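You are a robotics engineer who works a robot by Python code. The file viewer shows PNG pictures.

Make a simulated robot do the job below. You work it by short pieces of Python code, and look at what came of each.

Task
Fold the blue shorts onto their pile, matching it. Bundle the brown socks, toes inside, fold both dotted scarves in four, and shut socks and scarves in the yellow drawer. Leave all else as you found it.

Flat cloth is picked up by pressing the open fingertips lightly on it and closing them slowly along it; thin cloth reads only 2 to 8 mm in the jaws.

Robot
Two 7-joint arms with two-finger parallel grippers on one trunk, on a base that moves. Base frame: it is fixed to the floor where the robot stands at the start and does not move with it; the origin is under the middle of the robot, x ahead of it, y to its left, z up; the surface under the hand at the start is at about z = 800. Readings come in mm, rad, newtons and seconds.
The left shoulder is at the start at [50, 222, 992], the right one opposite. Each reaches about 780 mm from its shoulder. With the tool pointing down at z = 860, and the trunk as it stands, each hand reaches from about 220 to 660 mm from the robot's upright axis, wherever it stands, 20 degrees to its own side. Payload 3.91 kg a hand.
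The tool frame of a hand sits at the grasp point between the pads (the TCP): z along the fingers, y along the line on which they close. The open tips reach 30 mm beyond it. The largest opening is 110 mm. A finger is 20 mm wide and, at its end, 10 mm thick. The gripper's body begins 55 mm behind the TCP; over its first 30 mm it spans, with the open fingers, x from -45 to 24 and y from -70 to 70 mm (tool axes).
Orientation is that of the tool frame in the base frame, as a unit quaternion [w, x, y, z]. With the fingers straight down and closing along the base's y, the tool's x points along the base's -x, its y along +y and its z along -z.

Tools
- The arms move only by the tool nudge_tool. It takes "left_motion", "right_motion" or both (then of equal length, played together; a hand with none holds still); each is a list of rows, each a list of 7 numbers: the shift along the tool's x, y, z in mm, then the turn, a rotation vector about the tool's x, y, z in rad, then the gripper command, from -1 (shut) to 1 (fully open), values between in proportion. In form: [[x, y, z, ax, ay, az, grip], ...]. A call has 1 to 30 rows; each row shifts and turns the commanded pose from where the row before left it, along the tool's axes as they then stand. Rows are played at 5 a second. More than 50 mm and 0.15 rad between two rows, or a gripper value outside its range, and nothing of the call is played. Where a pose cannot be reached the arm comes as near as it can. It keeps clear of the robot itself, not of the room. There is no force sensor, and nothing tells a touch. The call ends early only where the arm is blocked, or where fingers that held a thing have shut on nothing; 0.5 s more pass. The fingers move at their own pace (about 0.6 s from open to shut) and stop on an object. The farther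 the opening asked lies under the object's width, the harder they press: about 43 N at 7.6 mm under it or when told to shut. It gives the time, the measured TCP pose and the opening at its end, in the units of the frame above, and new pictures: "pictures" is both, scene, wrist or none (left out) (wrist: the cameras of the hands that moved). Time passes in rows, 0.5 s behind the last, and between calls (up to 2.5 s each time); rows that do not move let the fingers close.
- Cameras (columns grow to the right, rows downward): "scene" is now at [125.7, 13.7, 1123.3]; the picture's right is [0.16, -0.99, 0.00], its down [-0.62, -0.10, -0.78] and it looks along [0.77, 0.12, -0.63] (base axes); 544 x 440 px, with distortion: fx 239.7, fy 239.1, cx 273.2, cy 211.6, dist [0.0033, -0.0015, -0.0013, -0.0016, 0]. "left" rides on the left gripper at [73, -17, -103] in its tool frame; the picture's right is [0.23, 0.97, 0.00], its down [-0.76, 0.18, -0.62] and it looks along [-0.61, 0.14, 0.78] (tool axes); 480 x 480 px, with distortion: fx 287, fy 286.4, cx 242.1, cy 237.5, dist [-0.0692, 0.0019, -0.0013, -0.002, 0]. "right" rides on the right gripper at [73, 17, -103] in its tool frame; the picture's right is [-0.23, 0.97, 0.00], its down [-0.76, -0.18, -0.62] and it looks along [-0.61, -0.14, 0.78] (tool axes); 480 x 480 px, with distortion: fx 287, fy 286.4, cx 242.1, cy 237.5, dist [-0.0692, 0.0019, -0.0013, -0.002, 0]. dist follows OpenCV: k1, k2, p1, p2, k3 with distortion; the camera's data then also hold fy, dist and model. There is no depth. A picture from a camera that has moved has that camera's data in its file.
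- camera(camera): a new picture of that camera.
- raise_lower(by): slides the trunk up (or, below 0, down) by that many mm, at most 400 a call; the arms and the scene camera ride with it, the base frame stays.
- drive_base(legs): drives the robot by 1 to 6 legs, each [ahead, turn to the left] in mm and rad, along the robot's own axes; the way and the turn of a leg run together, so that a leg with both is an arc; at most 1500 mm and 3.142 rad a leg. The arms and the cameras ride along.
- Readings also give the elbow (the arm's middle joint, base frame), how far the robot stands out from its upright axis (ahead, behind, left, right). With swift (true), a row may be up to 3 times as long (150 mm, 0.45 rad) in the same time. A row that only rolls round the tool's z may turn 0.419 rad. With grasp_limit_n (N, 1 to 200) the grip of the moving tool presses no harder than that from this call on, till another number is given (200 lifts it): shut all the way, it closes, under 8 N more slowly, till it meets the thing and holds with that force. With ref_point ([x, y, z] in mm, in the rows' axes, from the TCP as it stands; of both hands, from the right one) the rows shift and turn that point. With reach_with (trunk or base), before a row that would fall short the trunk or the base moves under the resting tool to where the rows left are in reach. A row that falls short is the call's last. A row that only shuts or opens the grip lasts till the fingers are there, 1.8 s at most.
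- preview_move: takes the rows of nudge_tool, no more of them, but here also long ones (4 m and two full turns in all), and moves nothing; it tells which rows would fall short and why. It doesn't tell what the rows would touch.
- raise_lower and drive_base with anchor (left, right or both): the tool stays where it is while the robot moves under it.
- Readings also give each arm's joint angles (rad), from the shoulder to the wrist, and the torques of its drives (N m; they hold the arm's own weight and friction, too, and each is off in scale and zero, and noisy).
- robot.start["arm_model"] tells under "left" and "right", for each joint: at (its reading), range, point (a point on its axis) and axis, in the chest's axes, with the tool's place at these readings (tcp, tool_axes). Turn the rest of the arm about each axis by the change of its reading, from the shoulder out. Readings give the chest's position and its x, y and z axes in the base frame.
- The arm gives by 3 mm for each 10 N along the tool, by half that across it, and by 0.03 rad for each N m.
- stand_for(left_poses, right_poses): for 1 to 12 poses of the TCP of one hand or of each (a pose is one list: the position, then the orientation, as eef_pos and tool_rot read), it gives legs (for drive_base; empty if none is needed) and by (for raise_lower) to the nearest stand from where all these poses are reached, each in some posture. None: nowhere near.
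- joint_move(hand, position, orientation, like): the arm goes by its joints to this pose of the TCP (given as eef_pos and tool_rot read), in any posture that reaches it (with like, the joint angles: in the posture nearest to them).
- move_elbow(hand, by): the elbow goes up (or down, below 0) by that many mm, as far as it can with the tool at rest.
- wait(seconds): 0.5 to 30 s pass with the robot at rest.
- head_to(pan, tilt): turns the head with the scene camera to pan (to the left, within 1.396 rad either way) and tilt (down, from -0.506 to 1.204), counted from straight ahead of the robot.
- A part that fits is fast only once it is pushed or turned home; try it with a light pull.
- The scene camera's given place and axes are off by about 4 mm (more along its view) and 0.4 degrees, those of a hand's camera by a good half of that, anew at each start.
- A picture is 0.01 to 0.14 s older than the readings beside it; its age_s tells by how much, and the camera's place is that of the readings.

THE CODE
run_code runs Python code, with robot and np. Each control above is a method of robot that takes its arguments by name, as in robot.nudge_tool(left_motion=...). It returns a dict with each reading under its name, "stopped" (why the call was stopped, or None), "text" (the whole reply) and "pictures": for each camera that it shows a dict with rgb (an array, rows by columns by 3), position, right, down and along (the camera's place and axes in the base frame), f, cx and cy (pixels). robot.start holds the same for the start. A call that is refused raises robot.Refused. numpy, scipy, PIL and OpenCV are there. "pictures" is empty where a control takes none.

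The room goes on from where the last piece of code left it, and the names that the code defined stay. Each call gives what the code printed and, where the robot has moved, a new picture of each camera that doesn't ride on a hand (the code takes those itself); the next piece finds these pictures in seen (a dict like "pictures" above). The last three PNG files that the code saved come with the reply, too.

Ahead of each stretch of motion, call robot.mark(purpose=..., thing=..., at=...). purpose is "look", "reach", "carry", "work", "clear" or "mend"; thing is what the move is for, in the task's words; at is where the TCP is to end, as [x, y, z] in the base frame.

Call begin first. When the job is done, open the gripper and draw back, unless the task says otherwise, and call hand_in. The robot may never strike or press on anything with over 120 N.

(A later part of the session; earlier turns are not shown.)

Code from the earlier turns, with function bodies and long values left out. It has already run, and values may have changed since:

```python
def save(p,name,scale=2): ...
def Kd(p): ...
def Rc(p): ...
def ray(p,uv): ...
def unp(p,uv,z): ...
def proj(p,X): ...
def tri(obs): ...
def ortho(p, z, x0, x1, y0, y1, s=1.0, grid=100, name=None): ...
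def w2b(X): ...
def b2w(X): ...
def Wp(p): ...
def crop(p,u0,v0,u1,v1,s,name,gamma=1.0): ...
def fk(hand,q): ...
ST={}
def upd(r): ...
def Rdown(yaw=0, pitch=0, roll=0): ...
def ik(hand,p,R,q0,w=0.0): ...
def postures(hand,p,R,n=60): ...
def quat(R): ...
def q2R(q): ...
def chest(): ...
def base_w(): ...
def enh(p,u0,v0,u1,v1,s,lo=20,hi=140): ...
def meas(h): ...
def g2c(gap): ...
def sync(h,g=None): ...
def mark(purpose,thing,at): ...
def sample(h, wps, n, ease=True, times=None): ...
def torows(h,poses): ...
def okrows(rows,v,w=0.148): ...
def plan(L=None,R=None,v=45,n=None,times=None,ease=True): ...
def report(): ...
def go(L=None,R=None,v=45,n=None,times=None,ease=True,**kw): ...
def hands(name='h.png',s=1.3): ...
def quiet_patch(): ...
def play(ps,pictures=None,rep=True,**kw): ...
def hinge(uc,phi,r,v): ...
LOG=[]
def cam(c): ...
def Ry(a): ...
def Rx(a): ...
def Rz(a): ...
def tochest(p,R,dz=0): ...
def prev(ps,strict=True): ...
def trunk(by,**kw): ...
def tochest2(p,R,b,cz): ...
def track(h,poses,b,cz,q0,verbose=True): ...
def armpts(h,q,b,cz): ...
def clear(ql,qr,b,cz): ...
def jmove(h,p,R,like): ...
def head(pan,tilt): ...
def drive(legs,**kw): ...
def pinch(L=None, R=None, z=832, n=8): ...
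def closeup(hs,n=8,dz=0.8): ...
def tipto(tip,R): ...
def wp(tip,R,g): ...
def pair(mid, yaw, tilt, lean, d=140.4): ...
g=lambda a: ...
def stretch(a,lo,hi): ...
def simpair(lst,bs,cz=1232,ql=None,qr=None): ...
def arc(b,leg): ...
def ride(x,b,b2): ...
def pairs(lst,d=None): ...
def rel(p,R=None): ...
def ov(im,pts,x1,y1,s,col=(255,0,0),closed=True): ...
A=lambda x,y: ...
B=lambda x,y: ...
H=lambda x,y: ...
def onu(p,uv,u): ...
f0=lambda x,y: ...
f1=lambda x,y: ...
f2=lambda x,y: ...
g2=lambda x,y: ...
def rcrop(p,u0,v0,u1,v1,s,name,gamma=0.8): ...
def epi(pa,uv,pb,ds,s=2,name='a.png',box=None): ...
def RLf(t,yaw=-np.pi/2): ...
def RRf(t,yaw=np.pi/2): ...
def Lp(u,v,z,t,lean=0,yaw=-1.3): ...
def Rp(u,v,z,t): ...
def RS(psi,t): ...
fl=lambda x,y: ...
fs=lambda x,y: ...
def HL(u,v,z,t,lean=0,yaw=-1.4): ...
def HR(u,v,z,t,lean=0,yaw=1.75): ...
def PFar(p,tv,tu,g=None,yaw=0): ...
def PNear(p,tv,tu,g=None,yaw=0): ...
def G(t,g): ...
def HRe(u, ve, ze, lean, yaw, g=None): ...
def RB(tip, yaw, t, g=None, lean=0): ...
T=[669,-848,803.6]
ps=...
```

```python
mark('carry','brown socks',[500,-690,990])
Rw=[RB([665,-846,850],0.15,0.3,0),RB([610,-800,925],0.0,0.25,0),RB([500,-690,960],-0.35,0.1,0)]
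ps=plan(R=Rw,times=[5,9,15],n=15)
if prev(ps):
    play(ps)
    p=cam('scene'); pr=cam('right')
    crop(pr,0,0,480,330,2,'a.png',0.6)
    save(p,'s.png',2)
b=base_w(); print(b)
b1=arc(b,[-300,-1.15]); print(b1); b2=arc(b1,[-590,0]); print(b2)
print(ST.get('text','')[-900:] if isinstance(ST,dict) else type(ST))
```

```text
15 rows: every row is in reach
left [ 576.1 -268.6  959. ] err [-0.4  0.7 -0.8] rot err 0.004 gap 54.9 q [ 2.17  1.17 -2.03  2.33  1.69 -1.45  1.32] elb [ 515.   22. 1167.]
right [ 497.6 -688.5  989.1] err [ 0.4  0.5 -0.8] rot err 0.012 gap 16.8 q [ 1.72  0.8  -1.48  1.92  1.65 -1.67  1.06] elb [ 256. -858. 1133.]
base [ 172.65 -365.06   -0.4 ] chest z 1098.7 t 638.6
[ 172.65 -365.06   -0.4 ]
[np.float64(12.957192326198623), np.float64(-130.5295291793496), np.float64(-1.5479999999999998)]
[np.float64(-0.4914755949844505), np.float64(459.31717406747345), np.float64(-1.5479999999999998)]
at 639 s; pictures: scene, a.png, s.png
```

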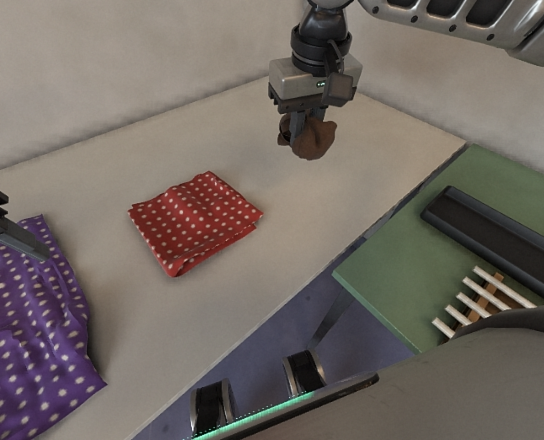

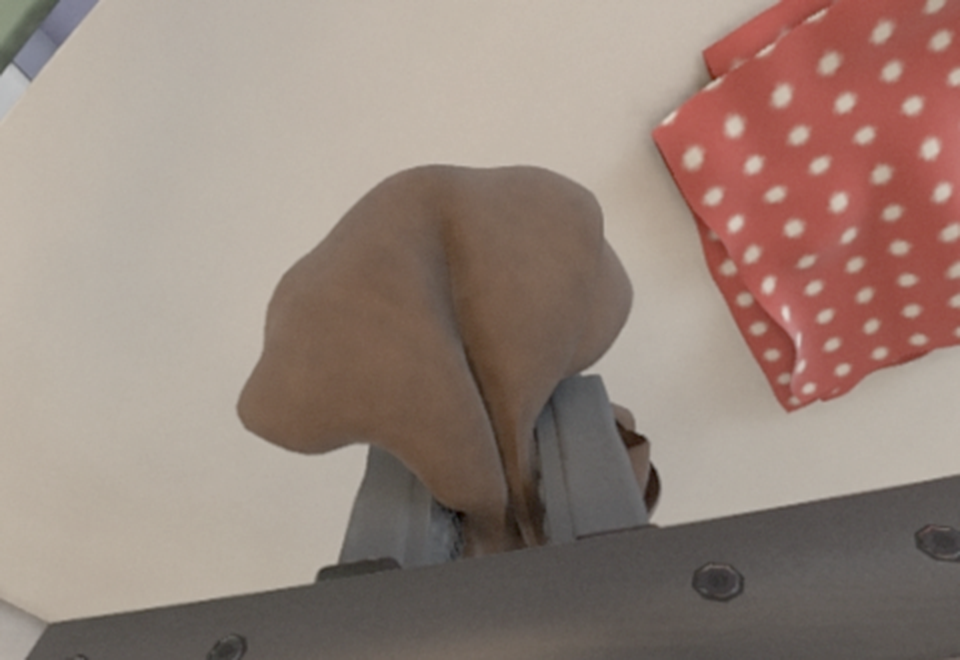

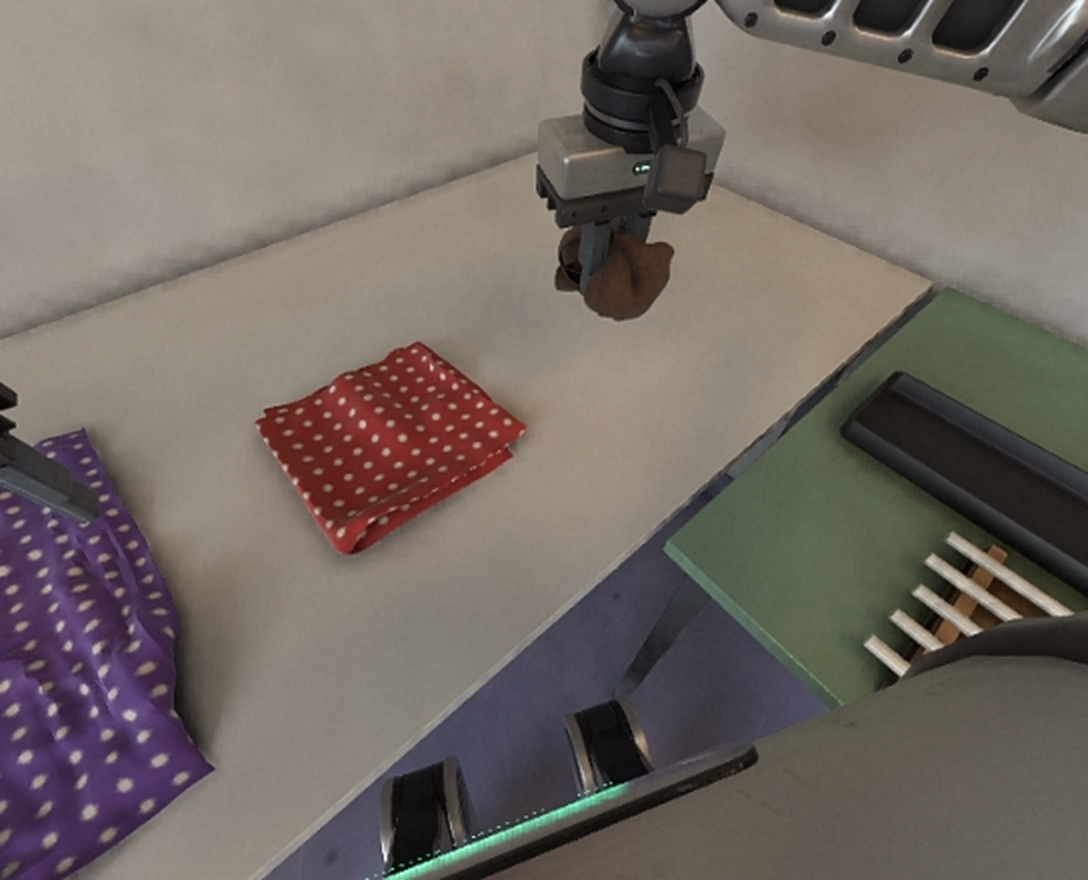

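```python
print(type(LOG),len(LOG))
for e in LOG[-3:]: print(str(e)[:400])
print([k for k in ST.keys()])
for k in ST.keys():
    if k not in('pictures','text'): print(k,str(ST[k])[:200])
```

```text
<class 'list'> 319
('right', {'position': array([ 559.43, -847.5 ,  909.8 ]), 'right': array([0.07, 1.  , 0.06]), 'down': array([ 0.57, -0.09,  0.82]), 'along': array([ 0.82, -0.02, -0.57]), 'f': 287.0, 'cx': 242.1, 'cy': 237.5, 'fy': 286.4, 'dist': array([-0.07,  0.  , -0.  , -0.  ,  0.  ]), 'model': 'radial', 'age_s': 0.05, 'rgb': array([[[146, 134, 121],
        [145, 134, 121],
        [147, 136, 122],
        .
('scene', {'position': array([ 268.14, -428.98, 1211.3 ]), 'right': array([-0.64, -0.76,  0.  ]), 'down': array([-0.6 ,  0.5 , -0.62]), 'along': array([ 0.48, -0.4 , -0.78]), 'f': 239.7, 'cx': 273.2, 'cy': 211.6, 'fy': 239.1, 'dist': array([ 0., -0., -0., -0.,  0.]), 'model': 'radial', 'age_s': 0.053, 'rgb': array([[[162, 153, 143],
        [162, 155, 143],
        [162, 154, 142],
        ...,
  
('right', {'position': array([ 426.21, -645.12, 1084.1 ]), 'right': array([0.54, 0.84, 0.02]), 'down': array([ 0.6 , -0.4 ,  0.69]), 'along': array([ 0.59, -0.36, -0.72]), 'f': 287.0, 'cx': 242.1, 'cy': 237.5, 'fy': 286.4, 'dist': array([-0.07,  0.  , -0.  , -0.  ,  0.  ]), 'model': 'radial', 'age_s': 0.021, 'rgb': array([[[ 94, 102,  80],
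        [ 95, 103,  81],
        [ 93, 103,  80],
        
['stopped', 'time_s', 'left_eef_pos', 'left_tool_rot', 'left_finger_gap', 'left_joint angles', 'left_joint torques', 'left_elbow', 'right_eef_pos', 'right_tool_rot', 'right_finger_gap', 'right_joint angles', 'right_joint torques', 'right_elbow', 'trunk travel left (down, up)', 'robot x, y, heading', 'stands out', 'chest position', 'chest axes', 'head pan, tilt', "left joints allow a turn about the tool's z of", "right joints allow a turn about the tool's z of", 'stopped in leg 1', 'right hand out of reach, approached as far as the arm can', 'cut short']
stopped None
time_s 638.6
left_eef_pos [515.0, -372.6, 959.0]
left_tool_rot [0.058, 0.192, 0.98, -0.013]
left_finger_gap 54.9
left_joint angles [2.173, 1.166, -2.033, 2.332, 1.689, -1.454, 1.316]
left_joint torques [6.59, -2.94, 5.44, -1.32, -0.07, -0.02, -0.06]
left_elbow [510.0, -76.0, 1167.0]
right_eef_pos [358.6, -770.1, 989.1]
right_tool_rot [0.046, 0.261, 0.964, -0.014]
right_finger_gap 16.8
right_joint angles [1.717, 0.803, -1.482, 1.92, 1.648, -1.674, 1.061]
right_joint torques [11.34, -0.19, 5.91, -1.19, 0.31, -0.05, 0.26]
right_elbow [89.0, -891.0, 1133.0]
trunk travel left (down, up) [-341.0, 142.0]
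robot x, y, heading [100.6, -391.1, -0.588]
stands out [460.0, 290.0, 550.0, 480.0]
chest position [101.0, -390.3, 1098.7]
chest axes [[0.8314, -0.5557, 0.0], [0.5557, 0.8314, 0.0], [0.0, 0.0, 1.0]]
head pan, tilt [-0.3, 0.901]
left joints allow a turn about the tool's z of [4.189, -1.571]
right joints allow a turn about the tool's z of [1.92, -4.014]
stopped in leg 1 the robot was blocked (the scanner: something stands in the base's way); the commanded pose is now the measured one
right hand out of reach, approached as far as the arm can row 2 (row 2: the arm would meet the robot's body; short by 7.0 mm and 0.0 rad)
cut short leg 1
at 639 s; pictures: none, as the robot has not moved
```

```python
mark('carry','brown socks',[470,310,1090])
trunk(120)
drive([[-300,-1.15],[-590,0]])
report()
print(ST['stopped'])
```

```text
left [ 576.3 -268.9 1078.4] err [0. 0. 0.] rot err 0.000 gap 54.9 q [ 2.2   1.16 -2.06  2.33  1.69 -1.44  1.31] elb [ 514.   21. 1290.]
right [ 497.6 -689.1 1108.3] err [0. 0. 0.] rot err 0.000 gap 16.8 q [ 1.72  0.81 -1.49  1.92  1.65 -1.67  1.07] elb [ 256. -858. 1254.]
base [ 172.65 -365.06   -0.4 ] chest z 1218.7 t 641.2
left [ 248.7  133.5 1079.3] err [0. 0. 0.] rot err 0.000 gap 54.9 q [ 2.2   1.16 -2.06  2.33  1.7  -1.44  1.31] elb [ 485.  313. 1290.]
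right [-165.    24.9 1109.5] err [0. 0. 0.] rot err 0.000 gap 15.7 q [ 1.72  0.8  -1.49  1.92  1.65 -1.67  1.07] elb [-421.  171. 1254.]
base [-13.64 457.97  -1.53] chest z 1218.7 t 654.4
left [ 248.7  133.5 1079.3] err [0. 0. 0.] rot err 0.000 gap 54.9 q [ 2.2   1.16 -2.06  2.33  1.7  -1.44  1.31] elb [ 485.  313. 1290.]
right [-165.    24.9 1109.5] err [0. 0. 0.] rot err 0.000 gap 15.7 q [ 1.72  0.8  -1.49  1.92  1.65 -1.67  1.07] elb [-421.  171. 1254.]
base [-13.64 457.97  -1.53] chest z 1218.7 t 654.4
None
at 655 s; pictures: scene
```

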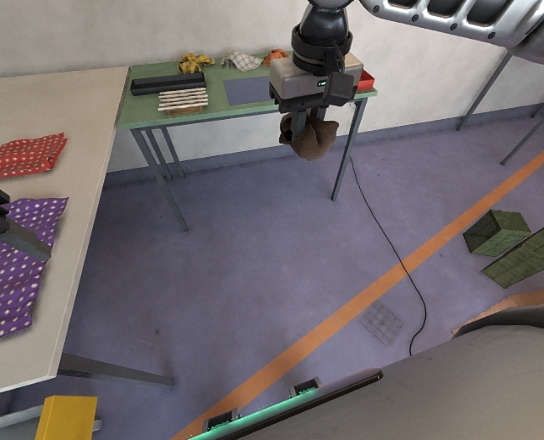

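```python
b=base_w()
drive([[0,-b[2]],[60,0]])
head(0,1.0)
p=cam('scene'); save(p,'s.png',2)
o=ortho(p,652,300,800,180,700,1.8,50,'o.png')
```

```text
left [ 387.4  697.1 1079.2] err [0. 0. 0.] rot err 0.000 gap 54.9 q [ 2.2   1.16 -2.06  2.33  1.7  -1.44  1.31] elb [ 221.  943. 1290.]
right [ 473.1  278.1 1109.4] err [0. 0. 0.] rot err 0.000 gap 14.7 q [ 1.72  0.8  -1.49  1.92  1.65 -1.67  1.06] elb [ 313.   31. 1254.]
base [ 49.54 456.68  -0.01] chest z 1218.7 t 671.1
at 673 s; pictures: scene, s.png, o.png
```

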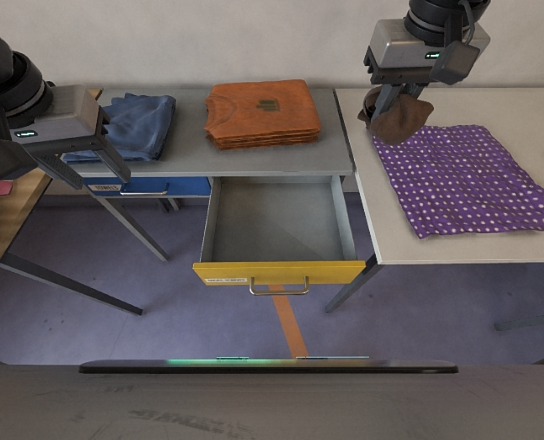

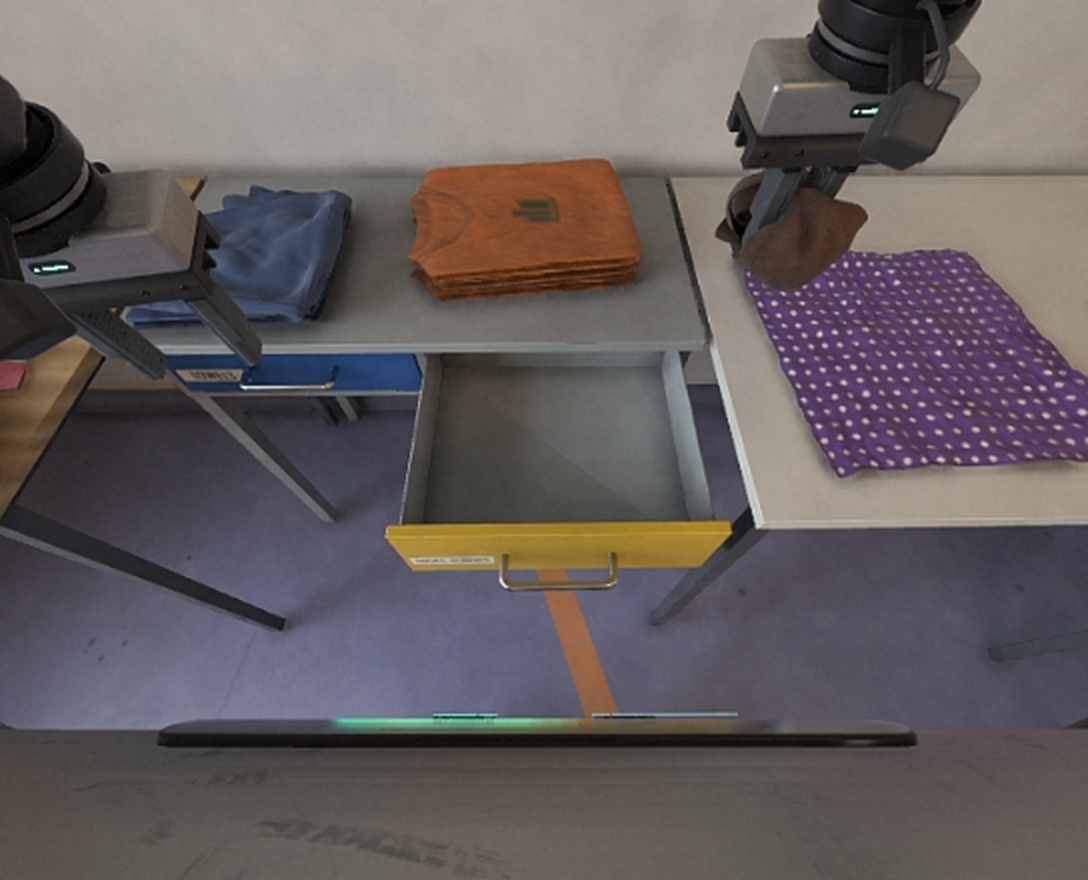

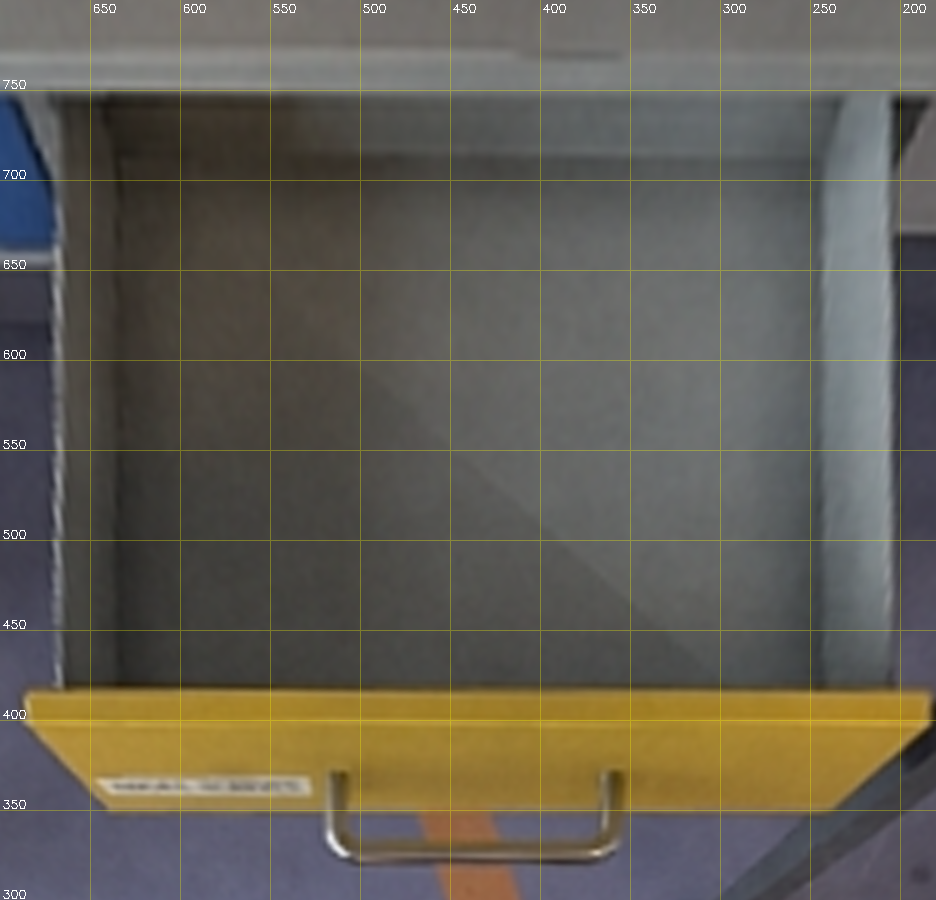

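```python
mark('carry','brown socks',[541,325,690])
Rw=[RB([510,310,950],-0.03,0.2,0),RB([530,325,800],0.0,0.3,0)]
ps=plan(R=Rw,n=10)
ps2=None
if prev(ps):
    play(ps)
    p=cam('scene'); pr=cam('right')
    crop(pr,0,0,480,330,2,'a.png',0.6)
    crop(p,180,100,400,310,4,'b.png',0.6)
    o=ortho(pr,652,340,740,180,560,2,50,'o.png')
```

```text
10 rows: every row is in reach
left [ 387.2  697.2 1079.2] err [-0.2  0.1  0. ] rot err 0.002 gap 54.9 q [ 2.2   1.16 -2.06  2.33  1.7  -1.44  1.31] elb [ 221.  943. 1290.]
right [520.  324.5 829. ] err [-1.2 -0.5  0.3] rot err 0.006 gap 14.7 q [ 1.22  0.56 -1.79  1.62  0.92 -1.09  1.28] elb [ 340.   90. 1124.]
base [ 49.35 456.64  -0.01] chest z 1218.7 t 675.8
at 676 s; pictures: scene, a.png, b.png, o.png
```

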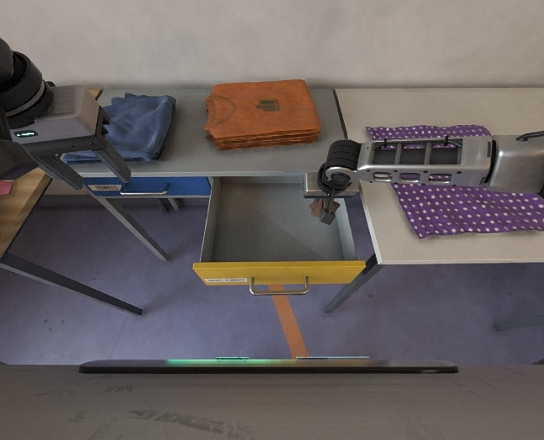

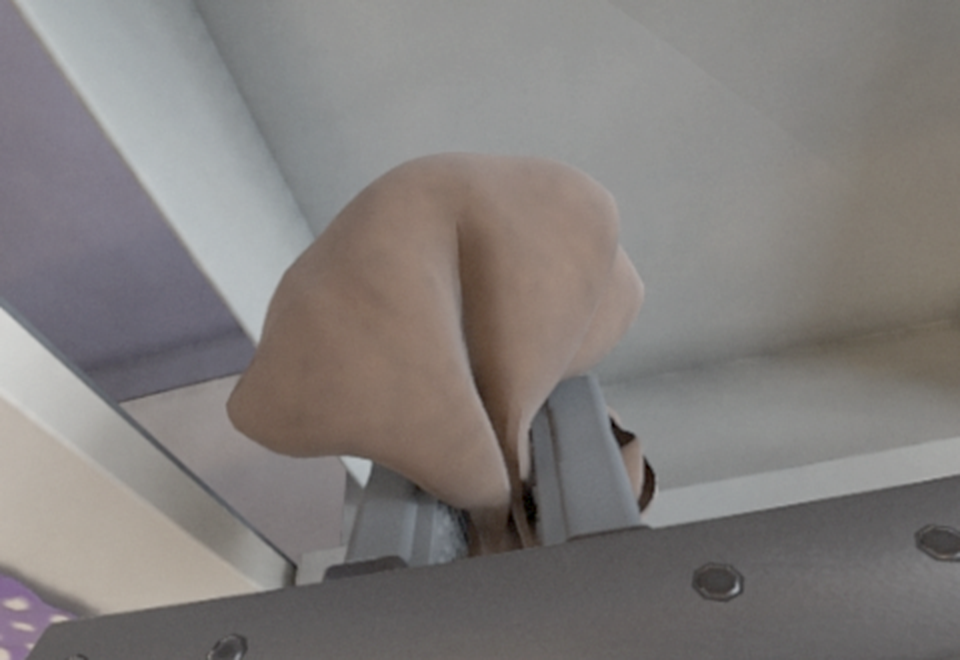

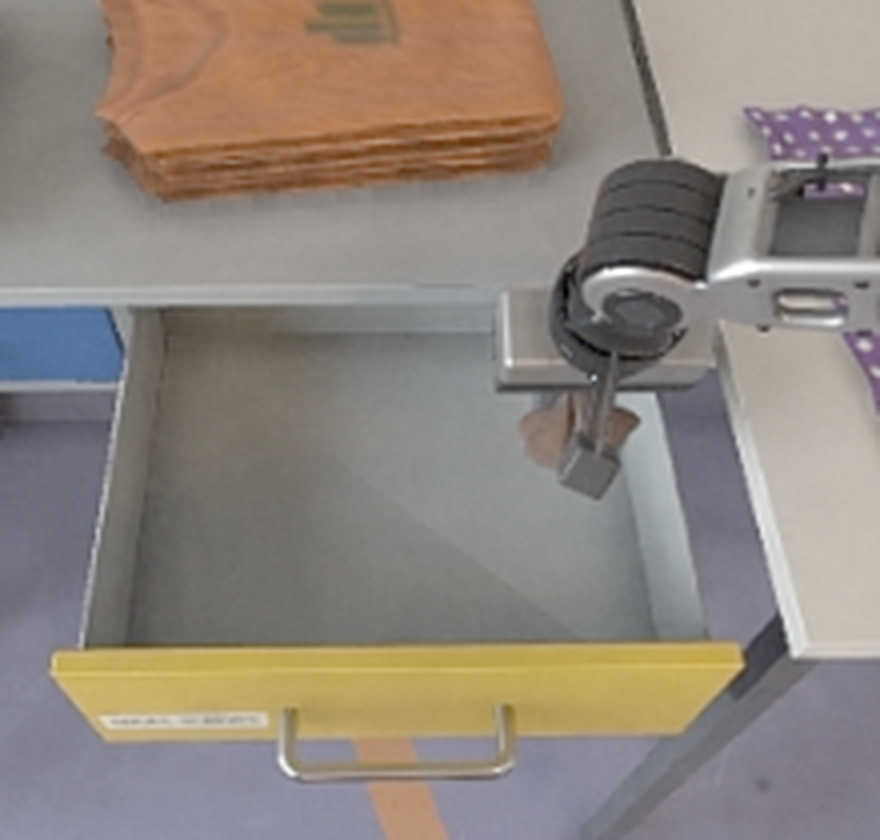

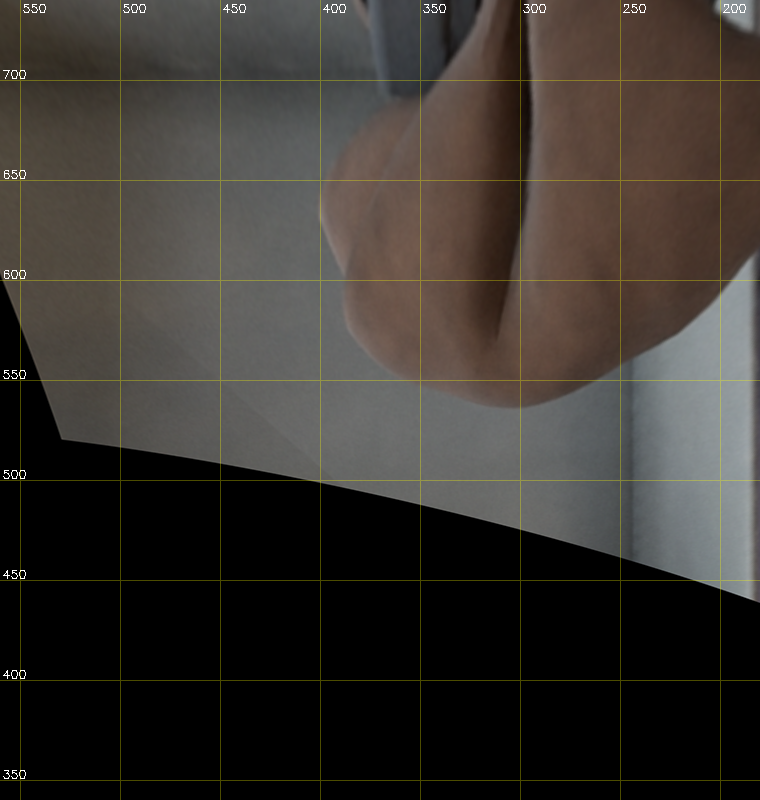

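```python
pr_hi=pr
ps=plan(R=[RB([540,327,720],0.0,0.3,0),RB([552,327,666],0.0,0.3,0)],n=10)
if prev(ps):
    play(ps)
    p=cam('scene'); pr=cam('right')
    crop(pr,0,0,480,330,2,'a.png',0.6)
    o=ortho(pr,652,480,760,180,560,2,50,'o.png')
    print(pr['position'],pr_hi['position'])
```

```text
10 rows: every row is in reach
left [ 387.2  697.1 1079.2] err [-0.2 -0.   0. ] rot err 0.002 gap 54.9 q [ 2.2   1.16 -2.06  2.33  1.69 -1.44  1.31] elb [ 221.  943. 1290.]
right [541.9 325.8 695.9] err [-1.2 -1.2  1.2] rot err 0.007 gap 14.7 q [ 0.97  0.32 -1.82  1.06  0.89 -0.78  1.13] elb [ 332.  155. 1053.]
base [ 49.35 456.64  -0.01] chest z 1218.8 t 681.3
[442.81 342.39 772.6 ] [420.7 341.4 906.1]
at 682 s; pictures: scene, a.png, o.png
```

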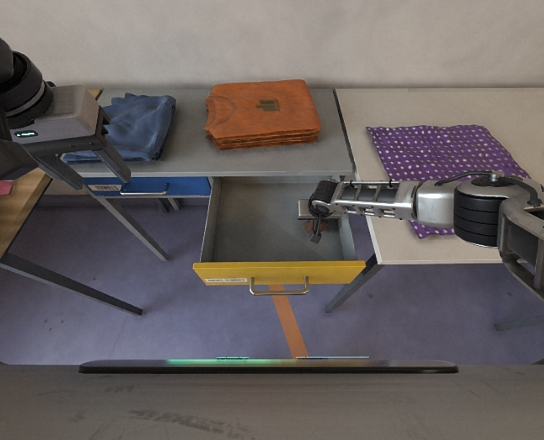

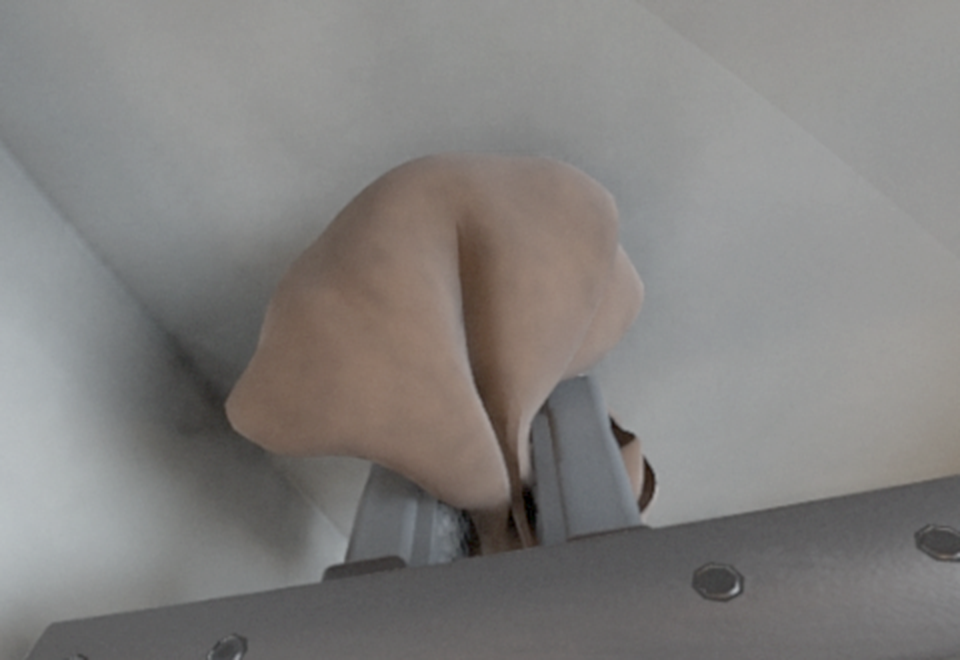

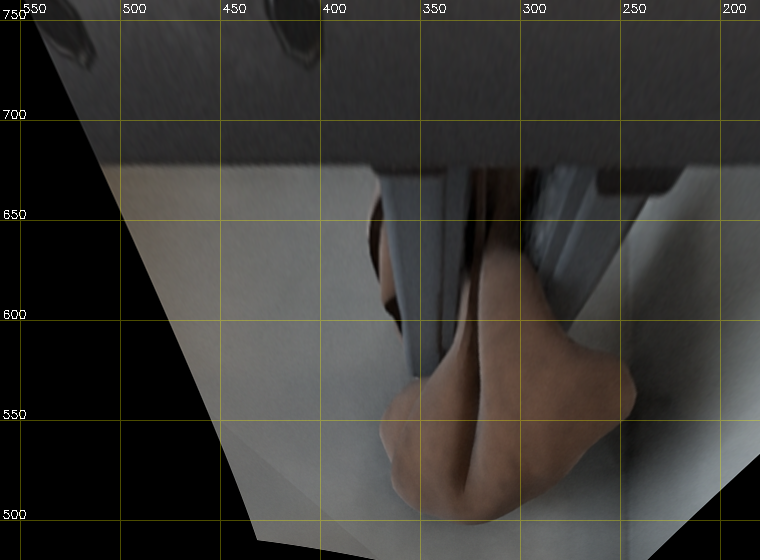

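```python
T=[553,327,657]
ps=plan(R=[RB(T,0.0,0.3,0),RB(T,0.0,0.3,40),RB([553,327,659],0.0,0.3,108)],times=[2,6,12],n=12,ease=False)
if prev(ps):
    play(ps)
    pa=cam('right')
    mark('clear','brown socks',[510,325,830])
    ps=plan(R=[RB([538,327,715],0.0,0.3,108),RB([520,322,810],0.0,0.25,108)],n=9)
    if prev(ps): play(ps)
    p=cam('scene'); pr=cam('right')
    crop(pa,0,0,480,330,2,'c.png',0.6)
    crop(pr,0,0,480,330,2,'a.png',0.6)
    crop(p,180,100,400,310,4,'b.png',0.6)
```

```text
12 rows: every row is in reach
left [ 387.2  697.2 1079.2] err [-0.2  0.1  0. ] rot err 0.002 gap 54.9 q [ 2.2   1.16 -2.06  2.33  1.69 -1.44  1.31] elb [ 221.  943. 1290.]
right [543.2 325.7 688.5] err [-1.  -1.3  0.8] rot err 0.007 gap 108.1 q [ 0.96  0.3  -1.81  1.01  0.89 -0.77  1.11] elb [ 330.  161. 1048.]
base [ 49.35 456.64  -0.01] chest z 1218.8 t 687.2
9 rows: every row is in reach
left [ 387.1  697.2 1079.1] err [-0.3  0.  -0.1] rot err 0.000 gap 54.9 q [ 2.2   1.16 -2.06  2.33  1.69 -1.44  1.31] elb [ 221.  943. 1290.]
right [511.6 321.2 840.4] err [-0.9 -0.8  1.3] rot err 0.004 gap 108.1 q [ 1.24  0.58 -1.78  1.66  0.99 -1.12  1.25] elb [ 339.   84. 1131.]
base [ 49.35 456.64  -0.01] chest z 1219.5 t 689.6
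at 690 s; pictures: scene, c.png, a.png, b.png
```

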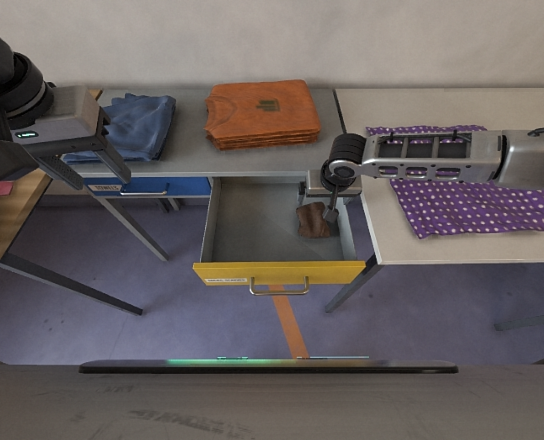

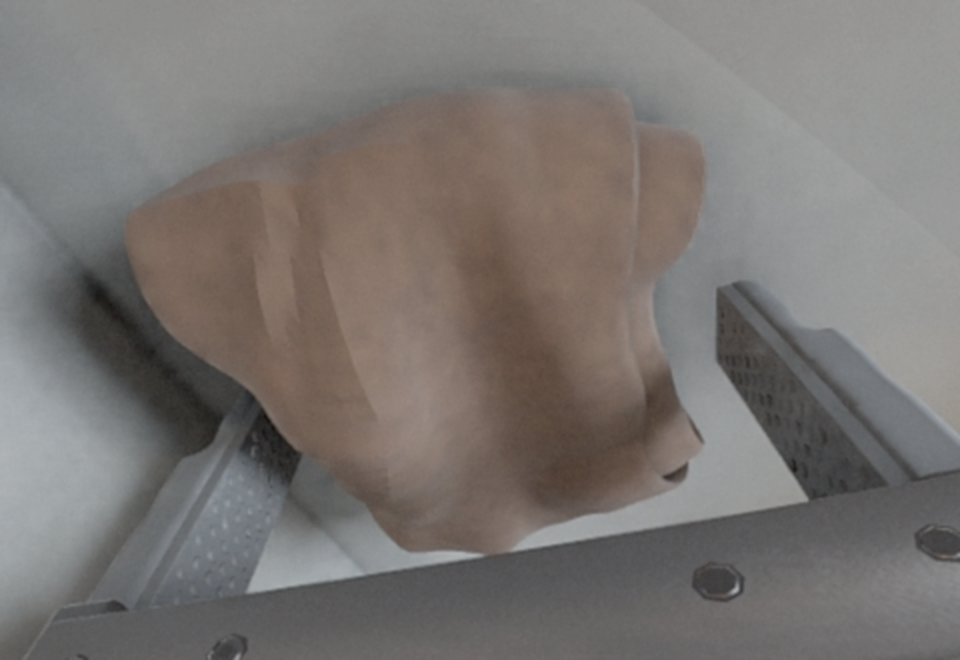

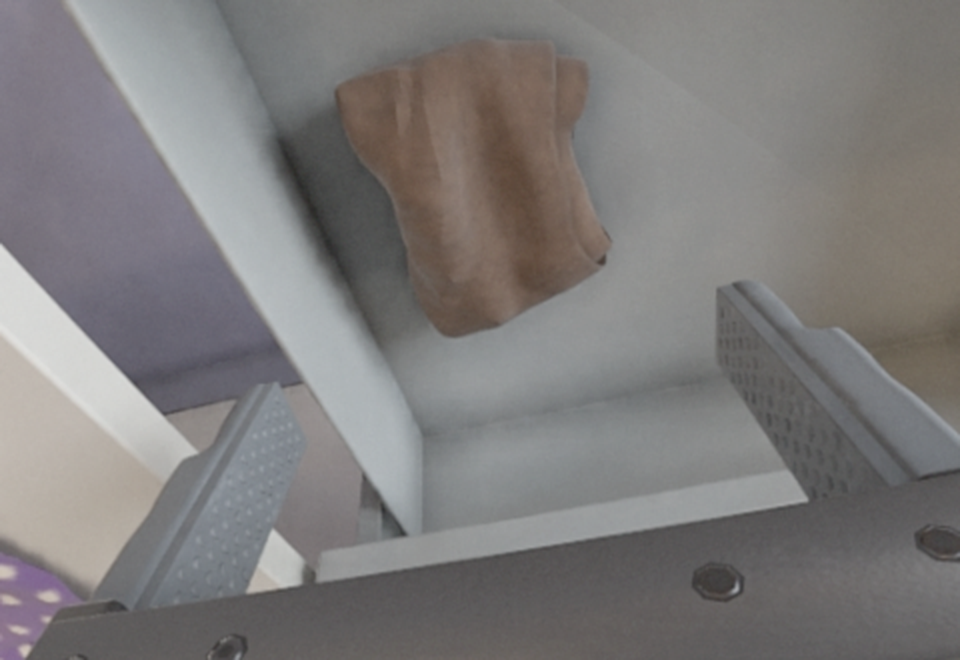

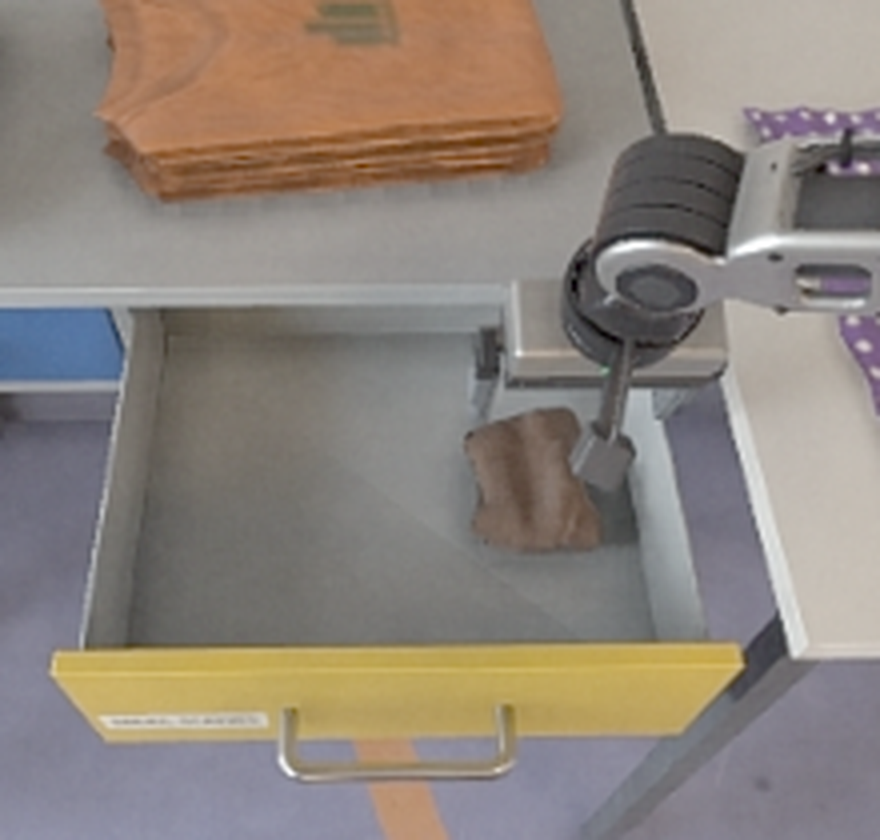

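```python
mark('reach','purple dotted scarf',[540,-255,980])
Lw=[G(HL(425,645,960,0.05,0,-1.4),45)]
Rw=[G(HR(435,275,960,0.05,0,1.7),45)]
ps=plan(L=Lw,R=Rw,n=10)
if prev(ps):
    play(ps)
    b=base_w(); legs=[[-50,0],[0,-1.55-b[2]],[376,0],[250,1.55]]
    for l in legs:
        b=arc(b,l); print(np.round(b,2))
```

```text
10 rows: every row is in reach
Traceback (most recent call last):
  File "code208", line 6, in <module>
    play(ps)
    ~~~~^^^^
  File "code19", line 7, in play
    r=upd(robot.nudge_tool(**a,**kw))
          ~~~~~~~~~~~~~~~~^^^^^^^^^^
Refused: row 2 steps farther than a row can; nothing moved
at 690 s; pictures: scene
```

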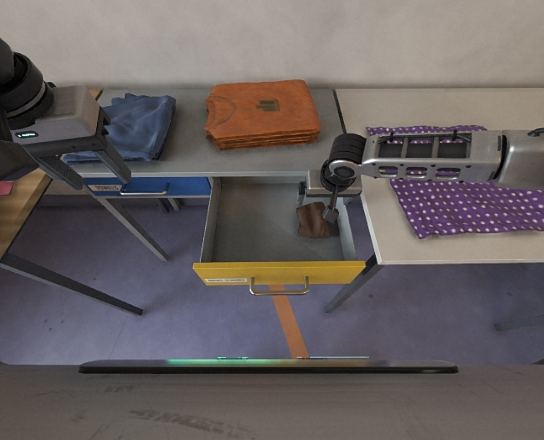

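```python
ps=plan(L=Lw,R=Rw,n=16)
if prev(ps):
    play(ps)
    b=base_w(); legs=[[-45,0],[0,-1.55-b[2]],[376,0],[245,1.55]]
    for l in legs:
        b=arc(b,l); print(np.round(b,2))
    drive(legs[:3]); print(ST['stopped'])
```

```text
16 rows: every row is in reach
left [423.7 645.2 989.8] err [ 0.2  0.2 -0.2] rot err 0.005 gap 46.2 q [ 1.9   0.87 -2.1   2.14  1.55 -1.21 -0.15] elb [ 302.  892. 1276.]
right [433.2 273.9 991.3] err [-0.3 -1.1  1.3] rot err 0.003 gap 46.2 q [ 1.67  0.86 -1.82  2.08  1.49 -1.36 -0.5 ] elb [ 301.   17. 1235.]
base [ 49.35 456.64  -0.01] chest z 1219.4 t 693.4
[  4.35 457.09  -0.01]
[  4.35 457.09  -1.55]
[12.17 81.17 -1.55]
[170.2  -73.61   0.  ]
left [ 199.  -290.1  989.8] err [0. 0. 0.] rot err 0.000 gap 46.2 q [ 1.9   0.87 -2.1   2.15  1.55 -1.21 -0.16] elb [ 445. -165. 1276.]
right [-171.4 -304.8  991. ] err [0. 0. 0.] rot err 0.000 gap 46.2 q [ 1.67  0.86 -1.82  2.08  1.49 -1.36 -0.49] elb [-430. -177. 1234.]
base [ 2.46 80.92 -1.57] chest z 1219.4 t 700.3
None
at 700 s; pictures: scene
```

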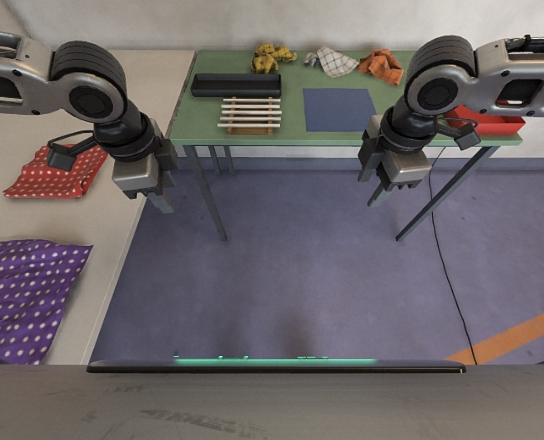

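```python
b=base_w()
drive([[250,-b[2]]]); print(ST['stopped'])
imgs=[cam('scene') for i in range(3)]
p=dict(imgs[0]); p['rgb']=np.mean([i['rgb'].astype(float) for i in imgs],0).astype(np.uint8)
save(p,'s.png',2)
o=ortho(p,802,350,900,-340,220,1.8,50,'o.png')
hands('h.png')
```

```text
['cut short: leg 1'] None
left [535.8 114.5 990.1] err [0. 0. 0.] rot err 0.000 gap 46.2 q [ 1.9   0.87 -2.1   2.15  1.55 -1.22 -0.16] elb [ 412.  361. 1276.]
right [ 550.3 -256.   990.9] err [0. 0. 0.] rot err 0.000 gap 46.2 q [ 1.67  0.86 -1.82  2.08  1.49 -1.36 -0.49] elb [ 422. -514. 1234.]
base [162.81 -75.61  -0.  ] chest z 1219.4 t 704.6
None
at 705 s; pictures: scene, s.png, o.png, h.png
```

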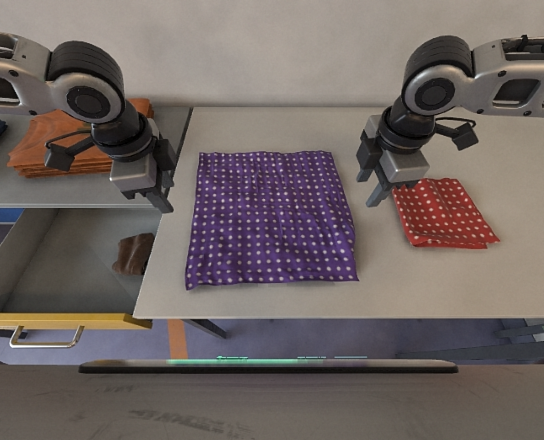

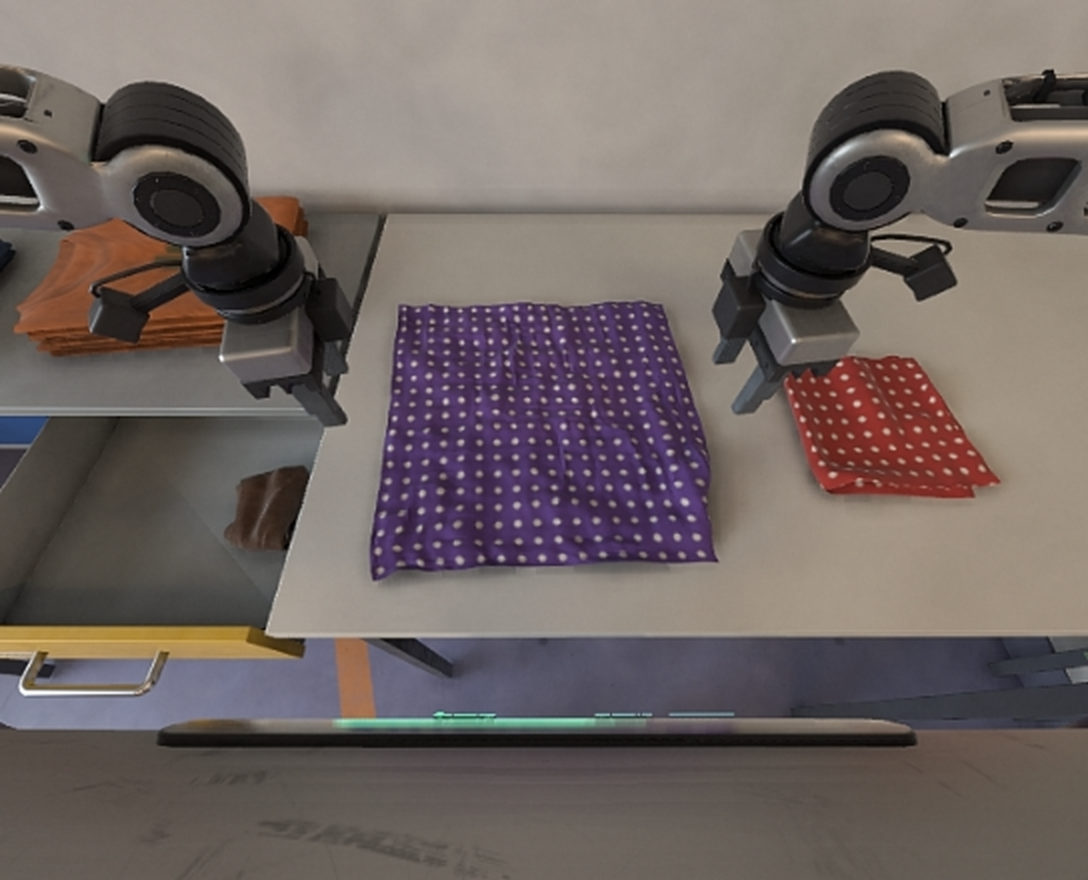

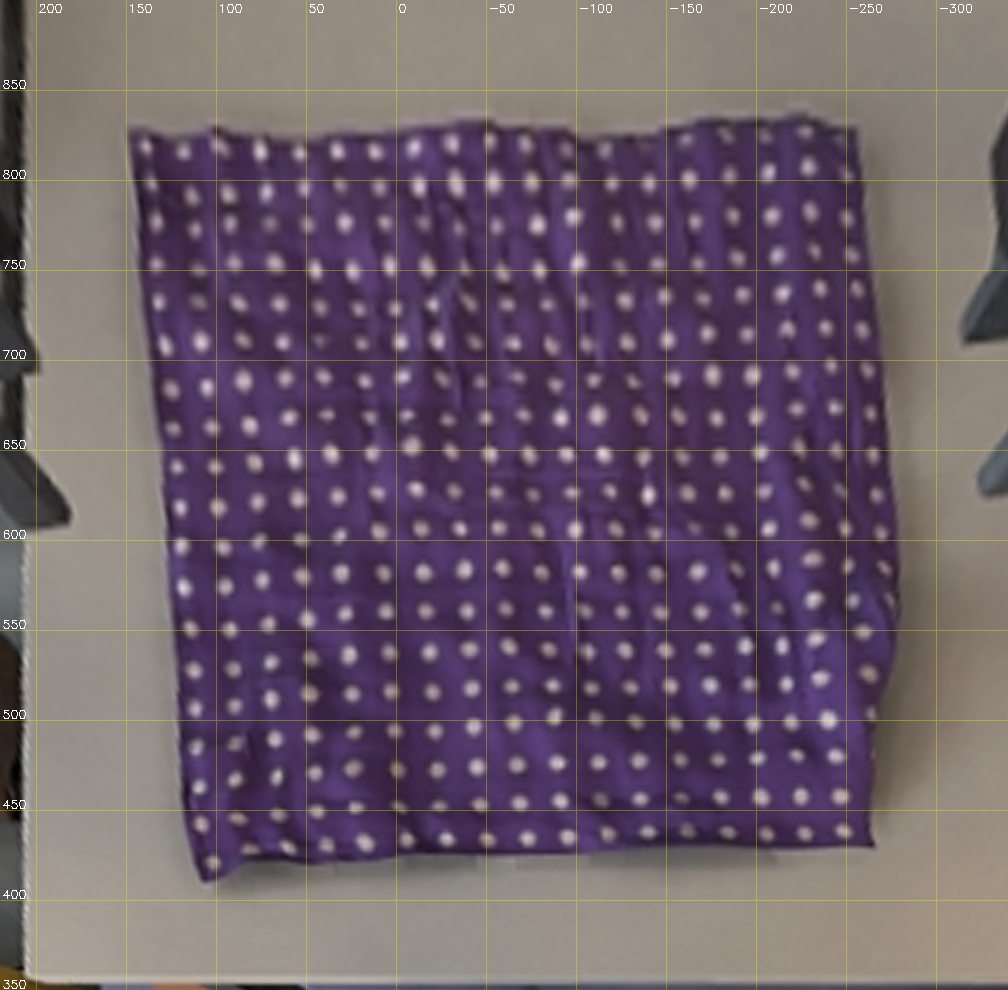

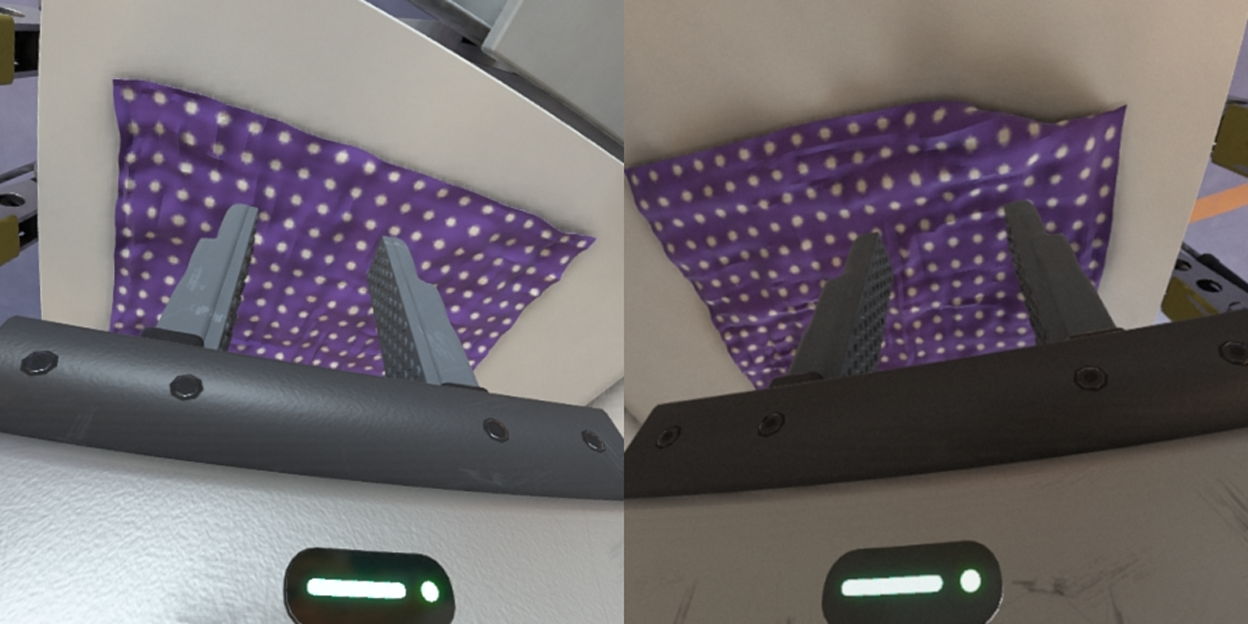

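```python
mark('reach','purple dotted scarf',[425,92,830])
Lw=[G(HL(426,92,845,0.02,0,-1.55),40)]
Rw=[G(HR(438,-246,845,0.02,0,1.59),40)]
ps=plan(L=Lw,R=Rw,n=8)
if prev(ps):
    play(ps)
    pl=cam('left'); pr=cam('right')
    hands('h.png')
    o=ortho(pl,803,380,520,0,160,5,20,'a.png')
    o=ortho(pr,803,380,560,-320,-160,5,20,'b.png')
```

```text
8 rows: every row is in reach
left [425.4  92.2 874.6] err [ 0.   0.2 -0.4] rot err 0.005 gap 40.2 q [ 1.49  0.82 -2.19  2.35  1.   -1.15  0.12] elb [ 427.  351. 1191.]
right [ 437.6 -245.9  874.7] err [ 0.2  0.1 -0.3] rot err 0.003 gap 40.2 q [ 1.37  0.86 -2.02  2.31  1.02 -1.24 -0.02] elb [ 416. -514. 1169.]
base [162.91 -75.59  -0.  ] chest z 1219.5 t 706.8
at 707 s; pictures: scene, h.png, a.png, b.png
```

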